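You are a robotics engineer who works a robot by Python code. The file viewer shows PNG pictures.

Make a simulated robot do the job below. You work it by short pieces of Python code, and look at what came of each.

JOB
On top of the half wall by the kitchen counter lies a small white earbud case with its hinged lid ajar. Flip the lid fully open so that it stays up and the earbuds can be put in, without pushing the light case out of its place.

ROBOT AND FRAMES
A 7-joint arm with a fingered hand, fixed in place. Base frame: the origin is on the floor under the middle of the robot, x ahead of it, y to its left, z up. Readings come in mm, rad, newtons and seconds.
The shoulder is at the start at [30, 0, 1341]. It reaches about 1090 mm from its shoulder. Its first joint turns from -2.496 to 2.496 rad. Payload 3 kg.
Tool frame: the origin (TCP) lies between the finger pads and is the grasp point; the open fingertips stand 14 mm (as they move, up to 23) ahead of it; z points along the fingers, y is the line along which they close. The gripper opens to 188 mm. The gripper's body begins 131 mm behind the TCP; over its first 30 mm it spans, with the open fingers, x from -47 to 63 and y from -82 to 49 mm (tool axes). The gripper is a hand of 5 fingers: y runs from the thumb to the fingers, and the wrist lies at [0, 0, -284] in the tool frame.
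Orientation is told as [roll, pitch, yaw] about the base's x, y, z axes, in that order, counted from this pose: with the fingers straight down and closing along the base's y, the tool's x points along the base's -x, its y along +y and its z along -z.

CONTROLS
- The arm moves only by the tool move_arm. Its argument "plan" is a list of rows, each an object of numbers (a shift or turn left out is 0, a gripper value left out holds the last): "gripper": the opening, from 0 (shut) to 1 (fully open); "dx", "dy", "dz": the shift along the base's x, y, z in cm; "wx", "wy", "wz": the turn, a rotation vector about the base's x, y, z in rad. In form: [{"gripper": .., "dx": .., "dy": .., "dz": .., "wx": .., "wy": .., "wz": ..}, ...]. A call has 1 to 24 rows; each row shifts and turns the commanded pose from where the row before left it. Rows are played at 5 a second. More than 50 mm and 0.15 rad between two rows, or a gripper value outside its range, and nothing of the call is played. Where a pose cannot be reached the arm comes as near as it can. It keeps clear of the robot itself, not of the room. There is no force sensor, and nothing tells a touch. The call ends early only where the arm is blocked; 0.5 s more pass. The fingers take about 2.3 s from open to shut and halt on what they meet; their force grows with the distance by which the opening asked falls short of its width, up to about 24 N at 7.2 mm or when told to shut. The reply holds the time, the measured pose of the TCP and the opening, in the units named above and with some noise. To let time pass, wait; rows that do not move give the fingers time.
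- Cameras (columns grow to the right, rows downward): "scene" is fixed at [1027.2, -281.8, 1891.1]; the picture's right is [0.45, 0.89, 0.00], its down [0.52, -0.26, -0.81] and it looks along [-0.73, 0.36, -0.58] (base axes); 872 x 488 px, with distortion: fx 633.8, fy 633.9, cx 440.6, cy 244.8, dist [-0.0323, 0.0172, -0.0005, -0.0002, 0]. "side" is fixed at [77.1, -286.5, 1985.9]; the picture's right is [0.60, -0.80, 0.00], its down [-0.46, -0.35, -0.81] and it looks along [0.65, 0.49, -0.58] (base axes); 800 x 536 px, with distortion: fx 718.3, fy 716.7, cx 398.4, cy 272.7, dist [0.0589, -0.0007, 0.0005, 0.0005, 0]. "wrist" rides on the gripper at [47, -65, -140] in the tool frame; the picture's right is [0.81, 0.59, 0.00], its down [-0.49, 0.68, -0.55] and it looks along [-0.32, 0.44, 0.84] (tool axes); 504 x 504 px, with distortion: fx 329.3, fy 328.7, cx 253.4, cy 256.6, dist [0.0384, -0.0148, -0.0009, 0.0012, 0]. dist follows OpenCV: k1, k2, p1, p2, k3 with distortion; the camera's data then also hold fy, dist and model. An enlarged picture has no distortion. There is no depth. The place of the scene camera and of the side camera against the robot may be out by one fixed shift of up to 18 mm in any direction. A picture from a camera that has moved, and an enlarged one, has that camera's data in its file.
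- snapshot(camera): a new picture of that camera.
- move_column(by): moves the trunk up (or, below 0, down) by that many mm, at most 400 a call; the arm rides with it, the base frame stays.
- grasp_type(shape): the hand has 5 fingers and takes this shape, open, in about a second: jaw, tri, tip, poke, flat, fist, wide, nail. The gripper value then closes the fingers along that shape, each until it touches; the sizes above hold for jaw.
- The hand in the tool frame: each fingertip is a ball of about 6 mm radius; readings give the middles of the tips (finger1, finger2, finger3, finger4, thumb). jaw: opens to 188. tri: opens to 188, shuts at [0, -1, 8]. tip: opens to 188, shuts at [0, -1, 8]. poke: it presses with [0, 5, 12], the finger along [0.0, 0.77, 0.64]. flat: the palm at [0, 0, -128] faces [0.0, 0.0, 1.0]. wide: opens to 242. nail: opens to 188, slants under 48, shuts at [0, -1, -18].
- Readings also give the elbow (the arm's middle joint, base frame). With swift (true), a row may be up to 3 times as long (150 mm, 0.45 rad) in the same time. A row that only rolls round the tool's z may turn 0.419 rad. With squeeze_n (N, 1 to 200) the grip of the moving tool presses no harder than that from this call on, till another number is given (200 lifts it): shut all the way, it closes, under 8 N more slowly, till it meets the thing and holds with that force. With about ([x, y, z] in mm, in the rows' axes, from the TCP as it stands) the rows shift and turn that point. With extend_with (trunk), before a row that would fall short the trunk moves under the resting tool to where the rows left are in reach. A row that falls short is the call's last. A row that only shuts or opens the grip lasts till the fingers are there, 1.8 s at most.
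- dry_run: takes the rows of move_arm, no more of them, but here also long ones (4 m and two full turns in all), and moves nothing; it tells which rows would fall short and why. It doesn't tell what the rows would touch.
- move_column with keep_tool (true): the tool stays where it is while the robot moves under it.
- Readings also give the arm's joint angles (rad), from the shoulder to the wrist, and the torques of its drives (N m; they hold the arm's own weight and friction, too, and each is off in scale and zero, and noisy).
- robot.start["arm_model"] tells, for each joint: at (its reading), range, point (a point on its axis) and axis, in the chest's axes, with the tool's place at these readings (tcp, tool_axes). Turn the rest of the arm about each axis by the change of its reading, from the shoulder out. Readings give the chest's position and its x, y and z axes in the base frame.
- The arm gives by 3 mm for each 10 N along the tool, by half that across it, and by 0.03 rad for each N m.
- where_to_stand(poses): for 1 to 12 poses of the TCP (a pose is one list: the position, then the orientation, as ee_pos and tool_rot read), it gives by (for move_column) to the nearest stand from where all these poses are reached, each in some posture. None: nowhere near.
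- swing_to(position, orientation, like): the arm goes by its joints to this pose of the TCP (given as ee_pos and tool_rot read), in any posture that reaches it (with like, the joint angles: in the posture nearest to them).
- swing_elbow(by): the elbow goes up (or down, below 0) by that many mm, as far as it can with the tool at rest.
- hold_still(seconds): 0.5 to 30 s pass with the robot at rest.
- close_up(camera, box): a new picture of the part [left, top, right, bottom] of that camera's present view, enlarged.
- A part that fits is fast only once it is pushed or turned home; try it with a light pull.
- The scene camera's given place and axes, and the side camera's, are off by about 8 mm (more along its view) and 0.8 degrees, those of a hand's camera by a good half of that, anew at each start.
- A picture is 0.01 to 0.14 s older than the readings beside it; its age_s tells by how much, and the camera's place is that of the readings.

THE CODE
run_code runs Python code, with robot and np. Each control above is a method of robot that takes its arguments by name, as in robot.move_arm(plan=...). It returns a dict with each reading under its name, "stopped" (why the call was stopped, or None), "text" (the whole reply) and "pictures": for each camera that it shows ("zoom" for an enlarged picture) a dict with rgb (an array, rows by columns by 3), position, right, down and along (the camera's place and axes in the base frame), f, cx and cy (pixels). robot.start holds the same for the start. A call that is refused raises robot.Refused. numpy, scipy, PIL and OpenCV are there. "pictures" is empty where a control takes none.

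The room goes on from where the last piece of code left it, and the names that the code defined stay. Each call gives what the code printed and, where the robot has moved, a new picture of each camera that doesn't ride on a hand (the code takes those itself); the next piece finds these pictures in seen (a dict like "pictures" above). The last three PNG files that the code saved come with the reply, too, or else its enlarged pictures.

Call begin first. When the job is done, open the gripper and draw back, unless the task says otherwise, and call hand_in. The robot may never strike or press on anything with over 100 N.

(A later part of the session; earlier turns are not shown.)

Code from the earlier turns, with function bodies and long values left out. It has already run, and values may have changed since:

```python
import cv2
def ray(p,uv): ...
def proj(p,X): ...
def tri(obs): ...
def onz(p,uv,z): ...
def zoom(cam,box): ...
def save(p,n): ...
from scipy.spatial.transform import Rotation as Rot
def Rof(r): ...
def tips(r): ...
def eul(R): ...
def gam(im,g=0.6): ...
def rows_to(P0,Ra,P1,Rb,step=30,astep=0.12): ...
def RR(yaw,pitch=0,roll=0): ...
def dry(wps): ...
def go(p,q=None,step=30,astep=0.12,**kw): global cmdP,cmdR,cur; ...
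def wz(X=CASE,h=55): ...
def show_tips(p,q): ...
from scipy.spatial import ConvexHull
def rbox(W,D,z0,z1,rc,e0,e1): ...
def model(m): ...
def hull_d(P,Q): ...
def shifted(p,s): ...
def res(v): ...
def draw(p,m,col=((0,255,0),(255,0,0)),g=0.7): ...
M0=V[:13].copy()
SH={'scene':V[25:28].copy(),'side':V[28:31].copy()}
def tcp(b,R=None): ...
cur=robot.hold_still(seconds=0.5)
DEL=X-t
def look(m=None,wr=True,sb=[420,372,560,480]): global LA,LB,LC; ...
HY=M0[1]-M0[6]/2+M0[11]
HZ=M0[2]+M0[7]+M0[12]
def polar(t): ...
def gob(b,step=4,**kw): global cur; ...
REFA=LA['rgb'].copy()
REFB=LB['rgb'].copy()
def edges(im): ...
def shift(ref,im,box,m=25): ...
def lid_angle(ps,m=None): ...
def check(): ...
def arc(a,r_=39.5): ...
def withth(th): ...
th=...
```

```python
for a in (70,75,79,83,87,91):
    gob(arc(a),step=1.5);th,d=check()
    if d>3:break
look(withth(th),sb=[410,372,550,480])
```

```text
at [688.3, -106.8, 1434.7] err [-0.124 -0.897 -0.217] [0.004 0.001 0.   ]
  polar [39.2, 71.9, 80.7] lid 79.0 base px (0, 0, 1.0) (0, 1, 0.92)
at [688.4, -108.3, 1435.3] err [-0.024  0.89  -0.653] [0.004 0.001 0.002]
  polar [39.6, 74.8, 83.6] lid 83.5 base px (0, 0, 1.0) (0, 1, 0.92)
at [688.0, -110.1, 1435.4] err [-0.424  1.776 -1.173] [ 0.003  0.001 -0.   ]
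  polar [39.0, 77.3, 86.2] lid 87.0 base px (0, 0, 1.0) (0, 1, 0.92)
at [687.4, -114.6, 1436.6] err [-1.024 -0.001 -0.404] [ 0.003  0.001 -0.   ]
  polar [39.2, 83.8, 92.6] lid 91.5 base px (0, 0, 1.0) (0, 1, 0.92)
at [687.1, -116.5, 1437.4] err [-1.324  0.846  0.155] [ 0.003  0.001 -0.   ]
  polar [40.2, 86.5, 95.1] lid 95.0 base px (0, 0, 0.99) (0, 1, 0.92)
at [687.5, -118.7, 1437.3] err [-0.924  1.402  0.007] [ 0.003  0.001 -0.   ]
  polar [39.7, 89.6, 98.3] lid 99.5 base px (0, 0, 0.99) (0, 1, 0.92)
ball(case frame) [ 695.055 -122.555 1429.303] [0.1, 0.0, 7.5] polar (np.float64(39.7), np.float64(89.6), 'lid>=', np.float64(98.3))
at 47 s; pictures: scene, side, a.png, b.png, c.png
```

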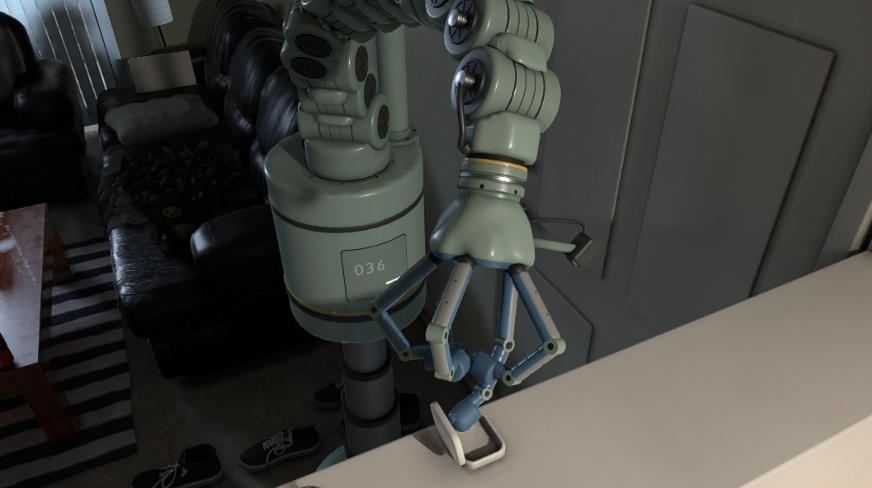

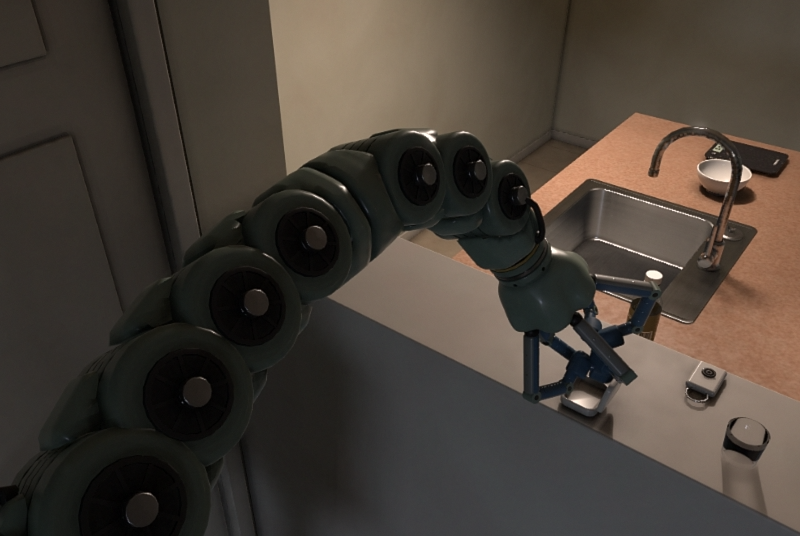

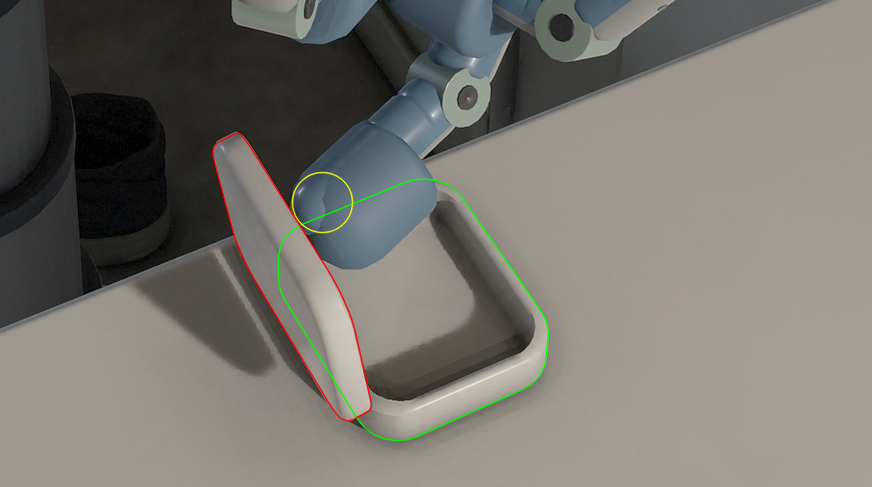

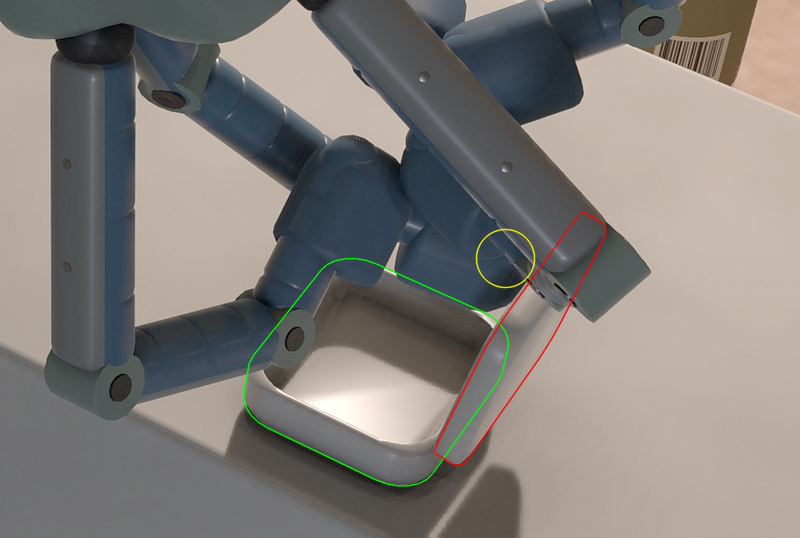

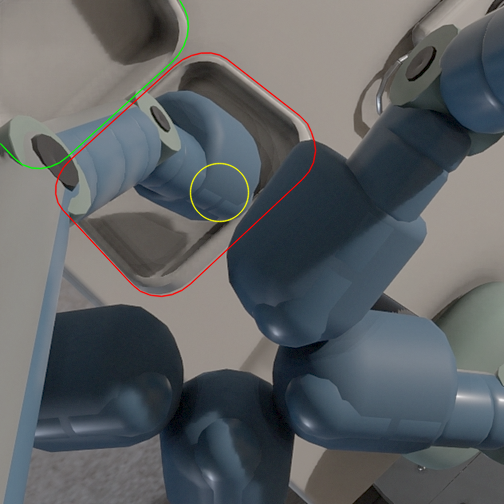

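```python
def check():
    a=zoom('scene',[420,372,560,480]);b=zoom('side',[515,325,665,426])
    sa=shift(REFA,a['rgb'],(400,350,512,445));sb=shift(REFB,b['rgb'],(260,430,400,492))
    th=lid_angle([shifted(a,SH['scene']),shifted(b,SH['side'])])
    print('  polar',[float(x) for x in polar(tips(cur)[4]+DEL) if not isinstance(x,str)],'lid',th,'base px',sa,sb)
    return th,np.hypot(*sa[:2])
for a in np.arange(93.5,112,2.5):
    gob(arc(a),step=1.0);th,d=check();alast=a
    if d>=2:break
look(withth(th),sb=[410,372,550,480])
```

```text
at [687.6, -120.9, 1436.6] err [-0.824  0.924 -0.625] [ 0.003  0.001 -0.003]
  polar [39.3, 92.7, 101.5] lid 101.5 base px (0, 0, 0.99) (0, 0, 1.0)
at [687.9, -124.2, 1436.1] err [-0.524 -0.658 -0.982] [ 0.003  0.001 -0.   ]
  polar [38.7, 98.1, 107.0] lid 105.0 base px (0, 0, 0.99) (0, 0, 1.0)
at [687.5, -124.8, 1436.2] err [-0.924  0.451 -0.665] [ 0.006  0.002 -0.   ]
  polar [39.6, 98.5, 107.2] lid 106.5 base px (-4, 2, 0.99) (5, 2, 1.0)
ball(case frame) [ 694.752 -128.646 1428.698] [0.1, 0.0, 7.5] polar (np.float64(39.6), np.float64(98.5), 'lid>=', np.float64(107.2))
at 51 s; pictures: scene, side, a.png, b.png, c.png
```

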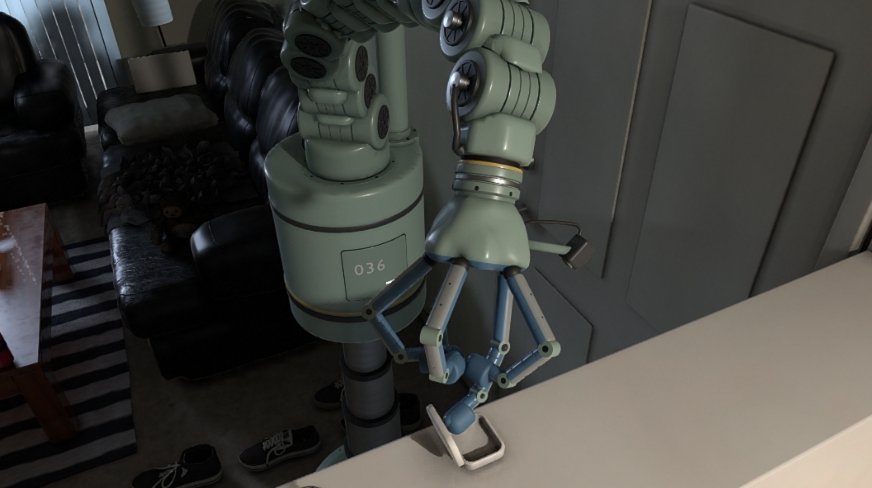

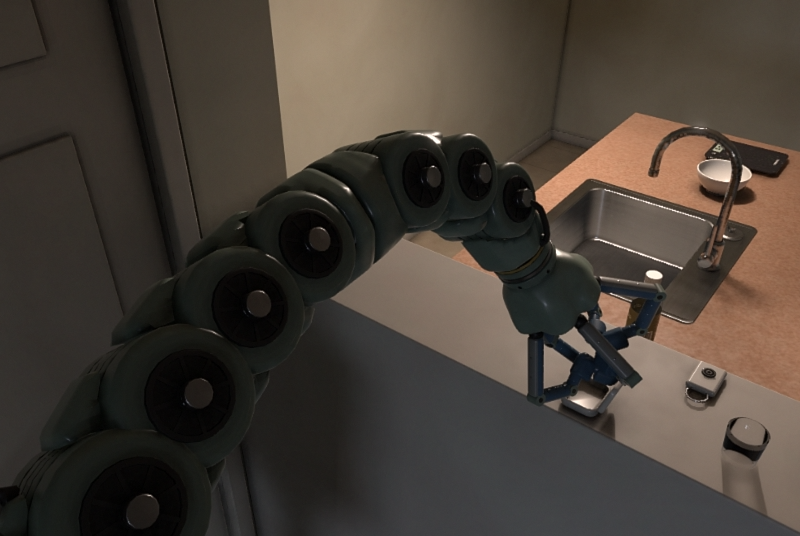

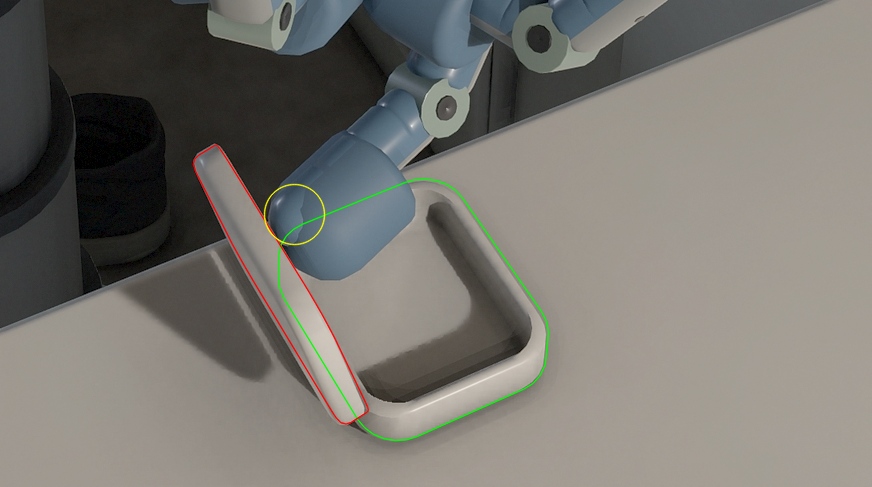

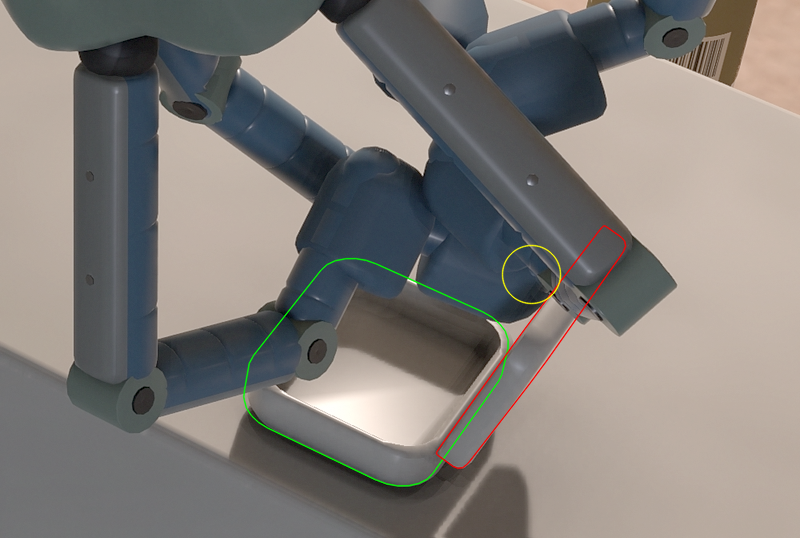

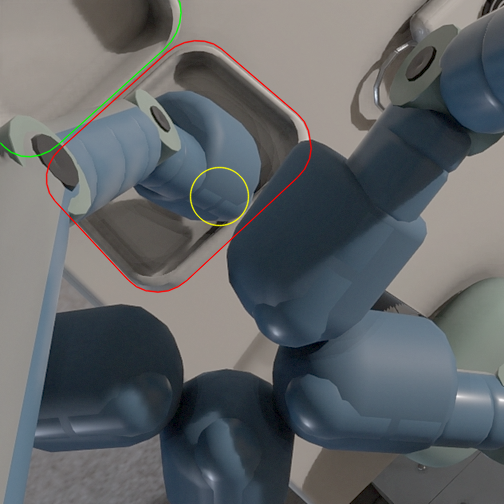

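```python
def fitpose(ps,x0,verbose=True):
    # edge-based fit of dx,dy,yaw,tilt,lid angle on the unoccluded outline
    G=[edges(gam(p['rgb'],0.6)) for p in ps]
    from scipy.ndimage import map_coordinates
    from scipy.optimize import minimize
    def pts(x):
        m=M0.copy();m[0]+=x[0];m[1]+=x[1];m[3]+=np.radians(x[2]);m[4]=np.radians(x[4]);b,l=model(m)
        pv=np.array([m[0],m[1]-m[6]/2+2,m[2]]);Rx=Rot.from_euler('x',np.radians(x[3])).as_matrix()
        return (b-pv)@Rx.T+pv,(l-pv)@Rx.T+pv
    def cost(x):
        sc=0
        for Q in pts(x):
            for p,(gx,gy) in zip(ps,G):
                u=proj(p,Q);h=u[ConvexHull(u).vertices];h=np.vstack([h,h[:1]]);s_=np.r_[0,np.cumsum(np.linalg.norm(np.diff(h,axis=0),axis=1))]
                q=np.linspace(0,s_[-1],300);P=np.stack([np.interp(q,s_,h[:,0]),np.interp(q,s_,h[:,1])],1);T_=np.gradient(P,axis=0);T_/=np.linalg.norm(T_,axis=1)[:,None]
                g=map_coordinates(gx,P.T[::-1],order=1)*T_[:,1]-map_coordinates(gy,P.T[::-1],order=1)*T_[:,0]
                sc+=np.sqrt(np.abs(g)+1).mean()
        return -sc
    best=min((minimize(cost,np.array(x0)+d,method='Nelder-Mead',options=dict(initial_simplex=np.array(x0)+d+np.vstack([np.zeros(5),np.diag([.5,.5,1,1,2])]),xatol=.03,fatol=1e-3)) for d in ([0,0,0,0,0],[0,0,0,1.5,0],[0,-1,0,0,0],[0,0,0,0,2.5])),key=lambda s:s.fun)
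    print('dx,dy,yaw,tilt,lid',best.x.round(2));return best.x
x1=fitpose([shifted(LA,SH['scene']),shifted(LB,SH['side'])],[0,-.9,0,0,105])
b=np.array(arc(alast))+[0,-1.5,-1.5]
gob(b,step=0.7);check();look(withth(105),sb=[410,372,550,480])
x2=fitpose([shifted(LA,SH['scene']),shifted(LB,SH['side'])],x1)
```

```text
dx,dy,yaw,tilt,lid [ -0.01  -0.74  -0.32   0.52 104.58]
at [687.8, -127.2, 1435.5] err [-0.624 -0.449  0.135] [0.004 0.002 0.001]
  polar [39.6, 102.5, 111.2] lid 109.0 base px (-12, 6, 0.99) (14, 6, 1.0)
ball(case frame) [ 695.052 -131.346 1428.198] [0.1, 0.0, 7.5] polar (np.float64(39.6), np.float64(102.5), 'lid>=', np.float64(111.2))
dx,dy,yaw,tilt,lid [  0.1   -2.84  -0.37   0.57 104.52]
at 53 s; pictures: scene, side, a.png, b.png, c.png
```

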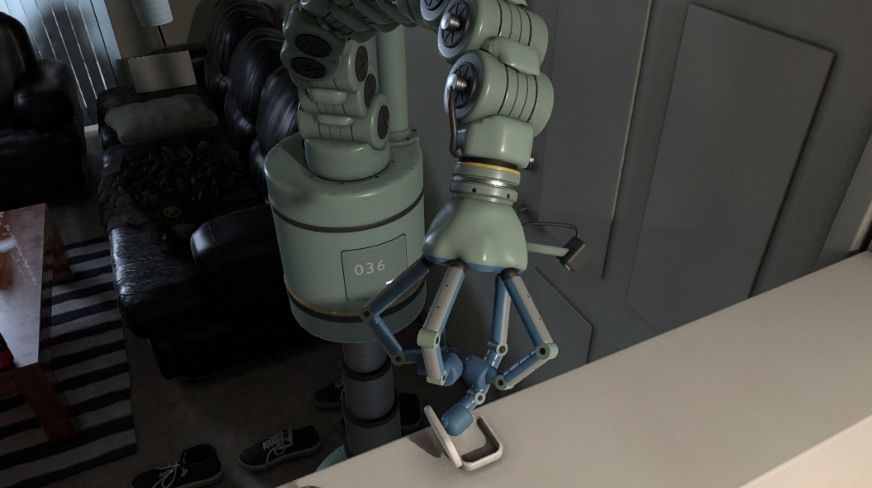

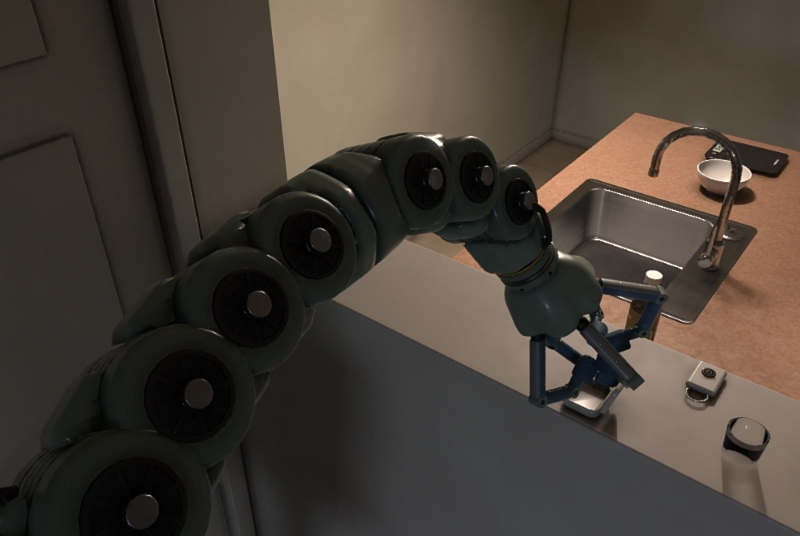

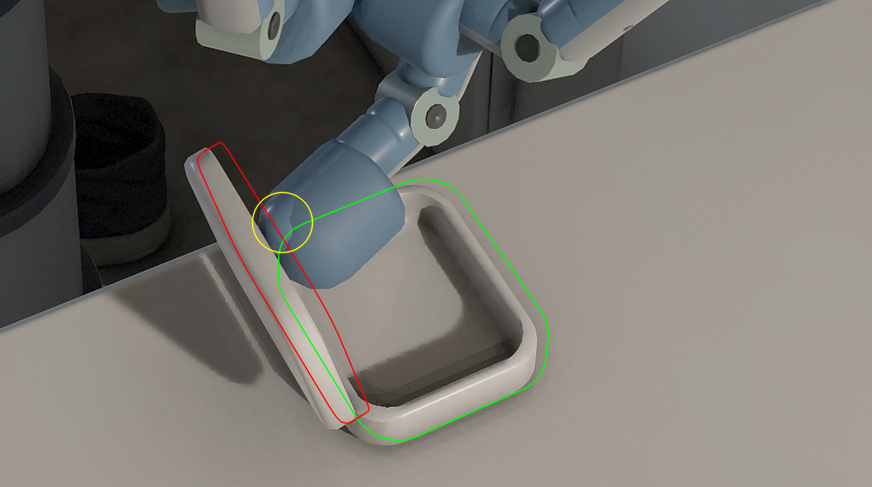

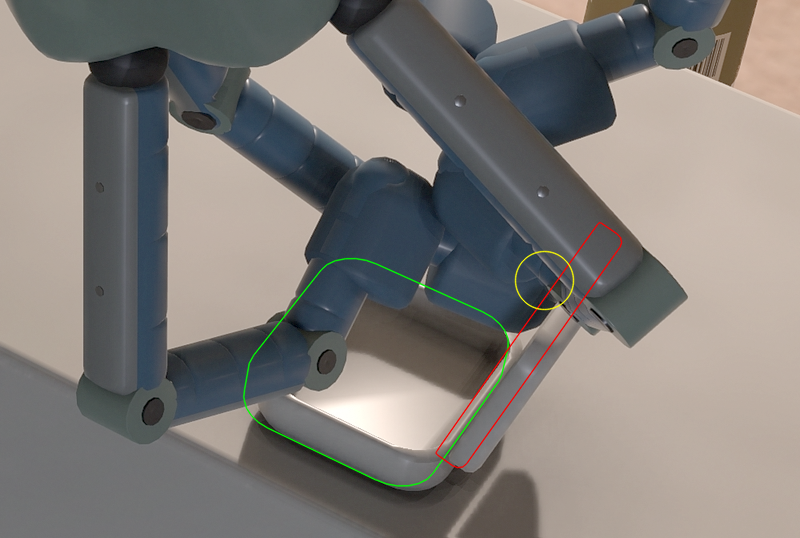

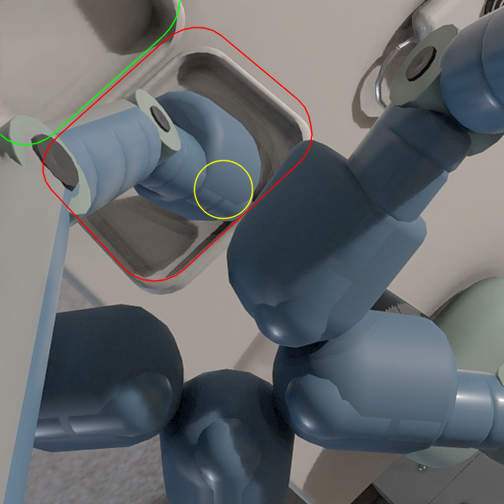

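```python
gob(b+[0,12,4],step=2)
gob([695,-95,1455],step=6)
cur=robot.hold_still(seconds=2)
gob([670,-20,1510],step=20)
LA=zoom('scene',[410,372,550,480]);LB=zoom('side',[515,325,665,426])
x3=fitpose([shifted(LA,SH['scene']),shifted(LB,SH['side'])],x2)
save(gam(LA['rgb'],.7),'a.png');save(gam(LB['rgb'],.7),'b.png')
```

```text
at [688.6, -116.1, 1440.3] err [ 0.176 -1.349  0.935] [0.004 0.002 0.001]
at [687.6, -91.6, 1464.0] err [-0.324 -0.994  0.778] [0.004 0.002 0.001]
at [663.1, -16.3, 1518.0] err [ 0.176 -0.694 -0.222] [ 0.002 -0.    -0.001]
dx,dy,yaw,tilt,lid [  0.15  -2.94  -0.38   0.13 104.97]
at 61 s; pictures: scene, side, a.png, b.png
```

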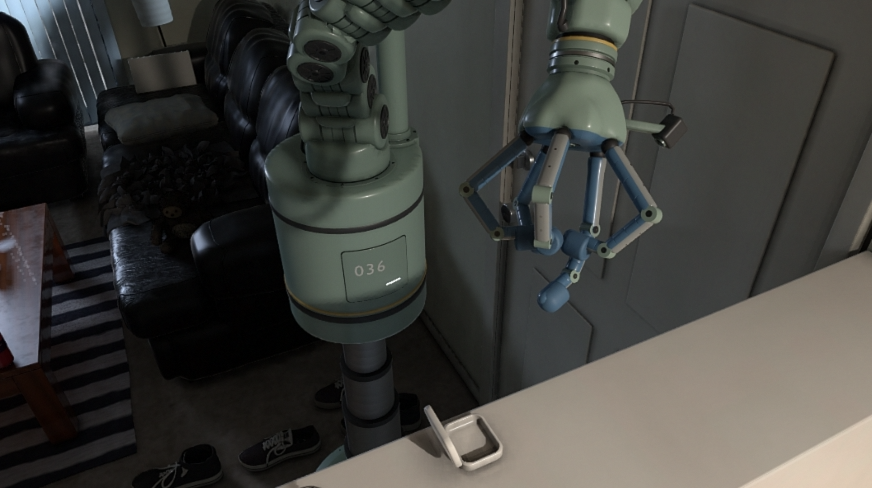

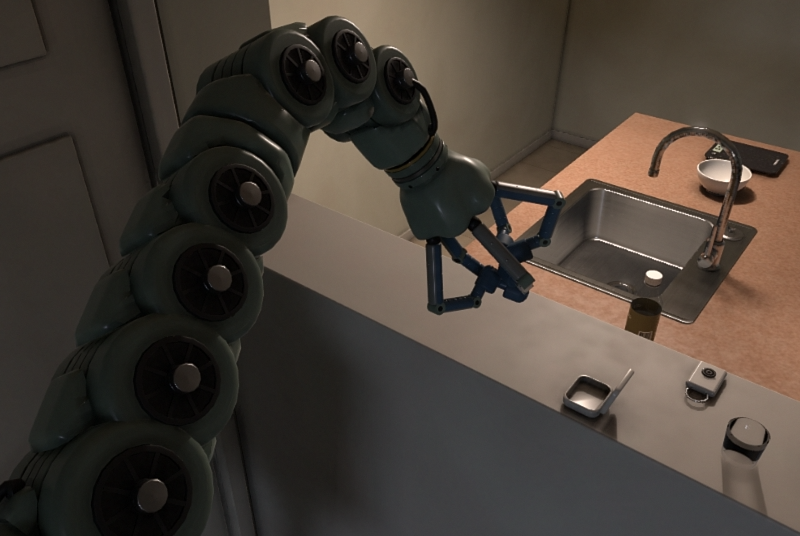

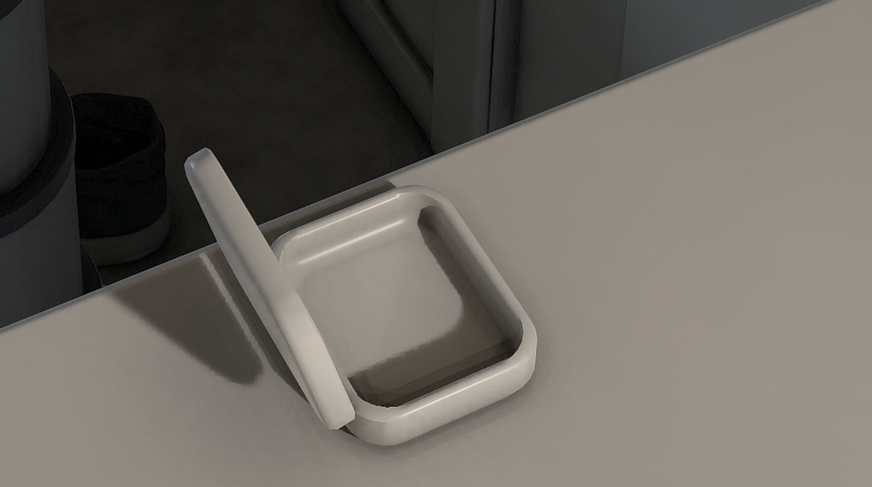

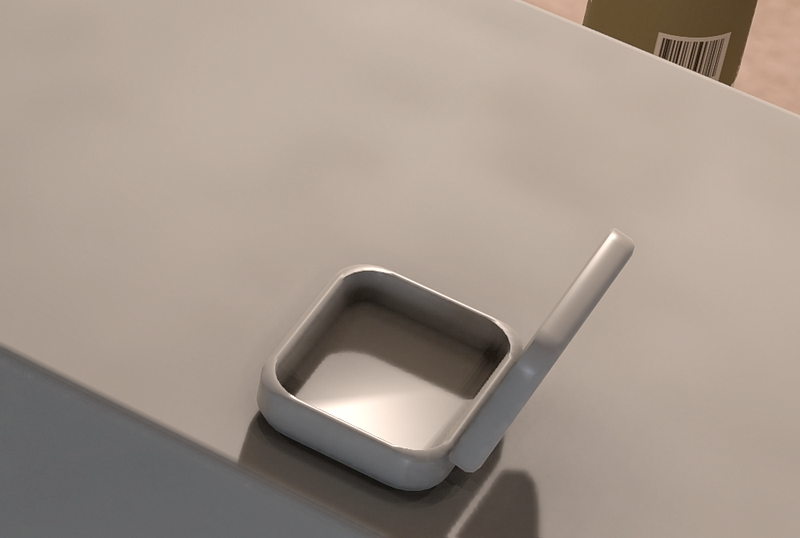

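```python
dry([([540,60,1570],RR(-np.pi,-0.45))])
go([540,60,1570],RR(-np.pi,-0.45))
cur=robot.grasp_type(shape='jaw');cur=robot.hold_still(seconds=5);print(cur['grip_width'])
LA=zoom('scene',[410,372,550,480]);LB=zoom('side',[515,325,665,426])
x4=fitpose([shifted(LA,SH['scene']),shifted(LB,SH['side'])],x3)
save(gam(LB['rgb'],.7),'b.png')
```

```text
every row is in reach
fingertips at the last pose, as now bent (base frame): [[531.0, 65.0, 1623.0], [526.0, 47.0, 1620.0], [509.0, 47.0, 1612.0], [504.0, 65.0, 1609.0], [543.0, 60.0, 1563.0]]
at [540.4, 59.5, 1569.3] err [ 0.4 -0.5 -0.7] [-0.004 -0.     0.003]
188.1
dx,dy,yaw,tilt,lid [  0.16  -2.95  -0.39   0.12 104.99]
at 69 s; pictures: scene, side, b.png
```

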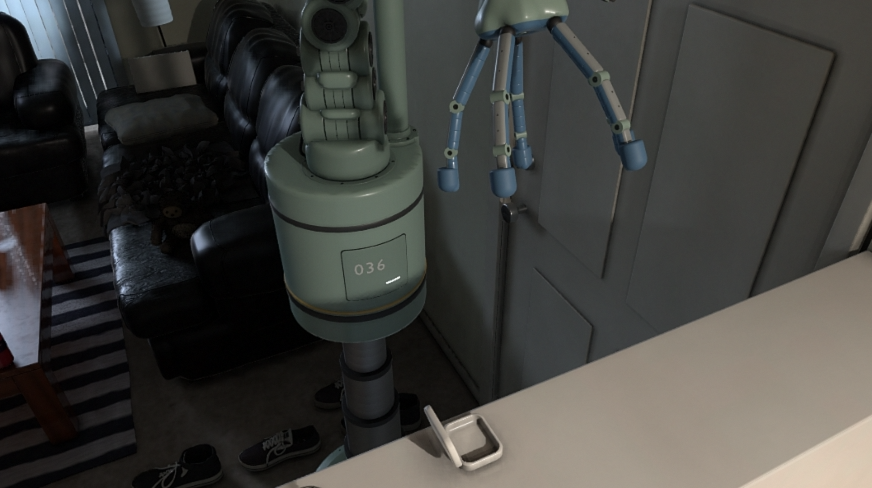

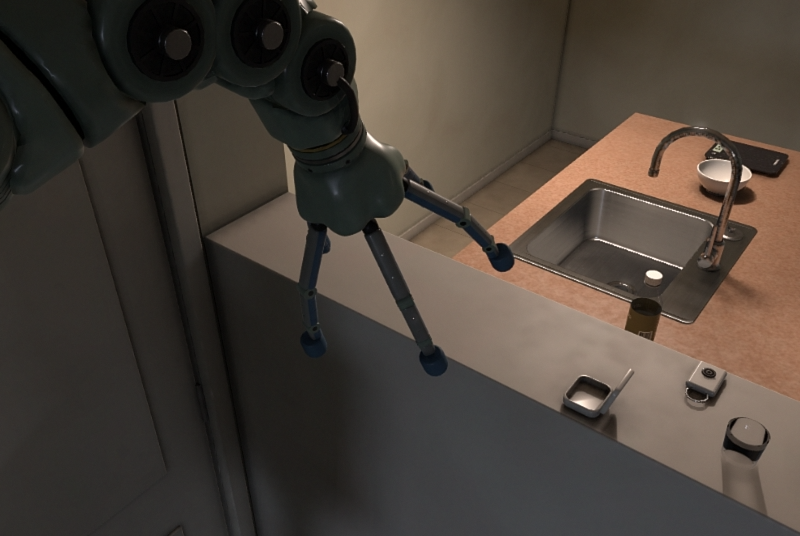

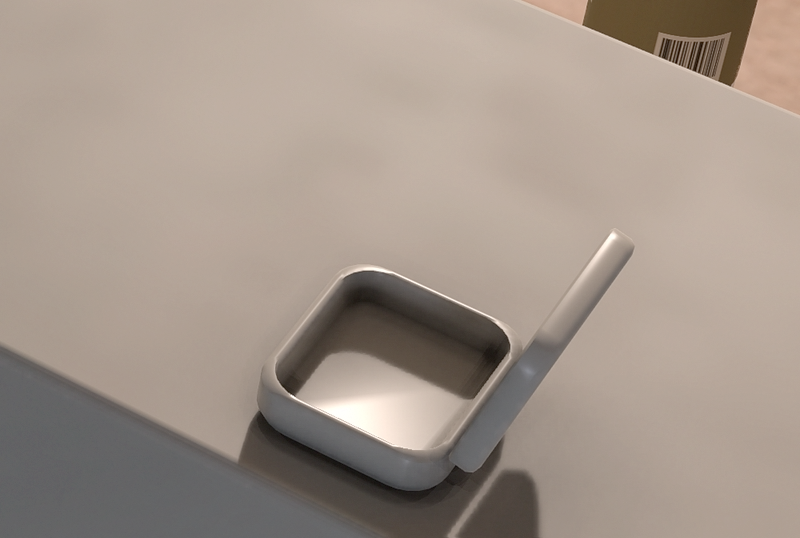

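Request:
hand_in()

```text
Handed in.
```

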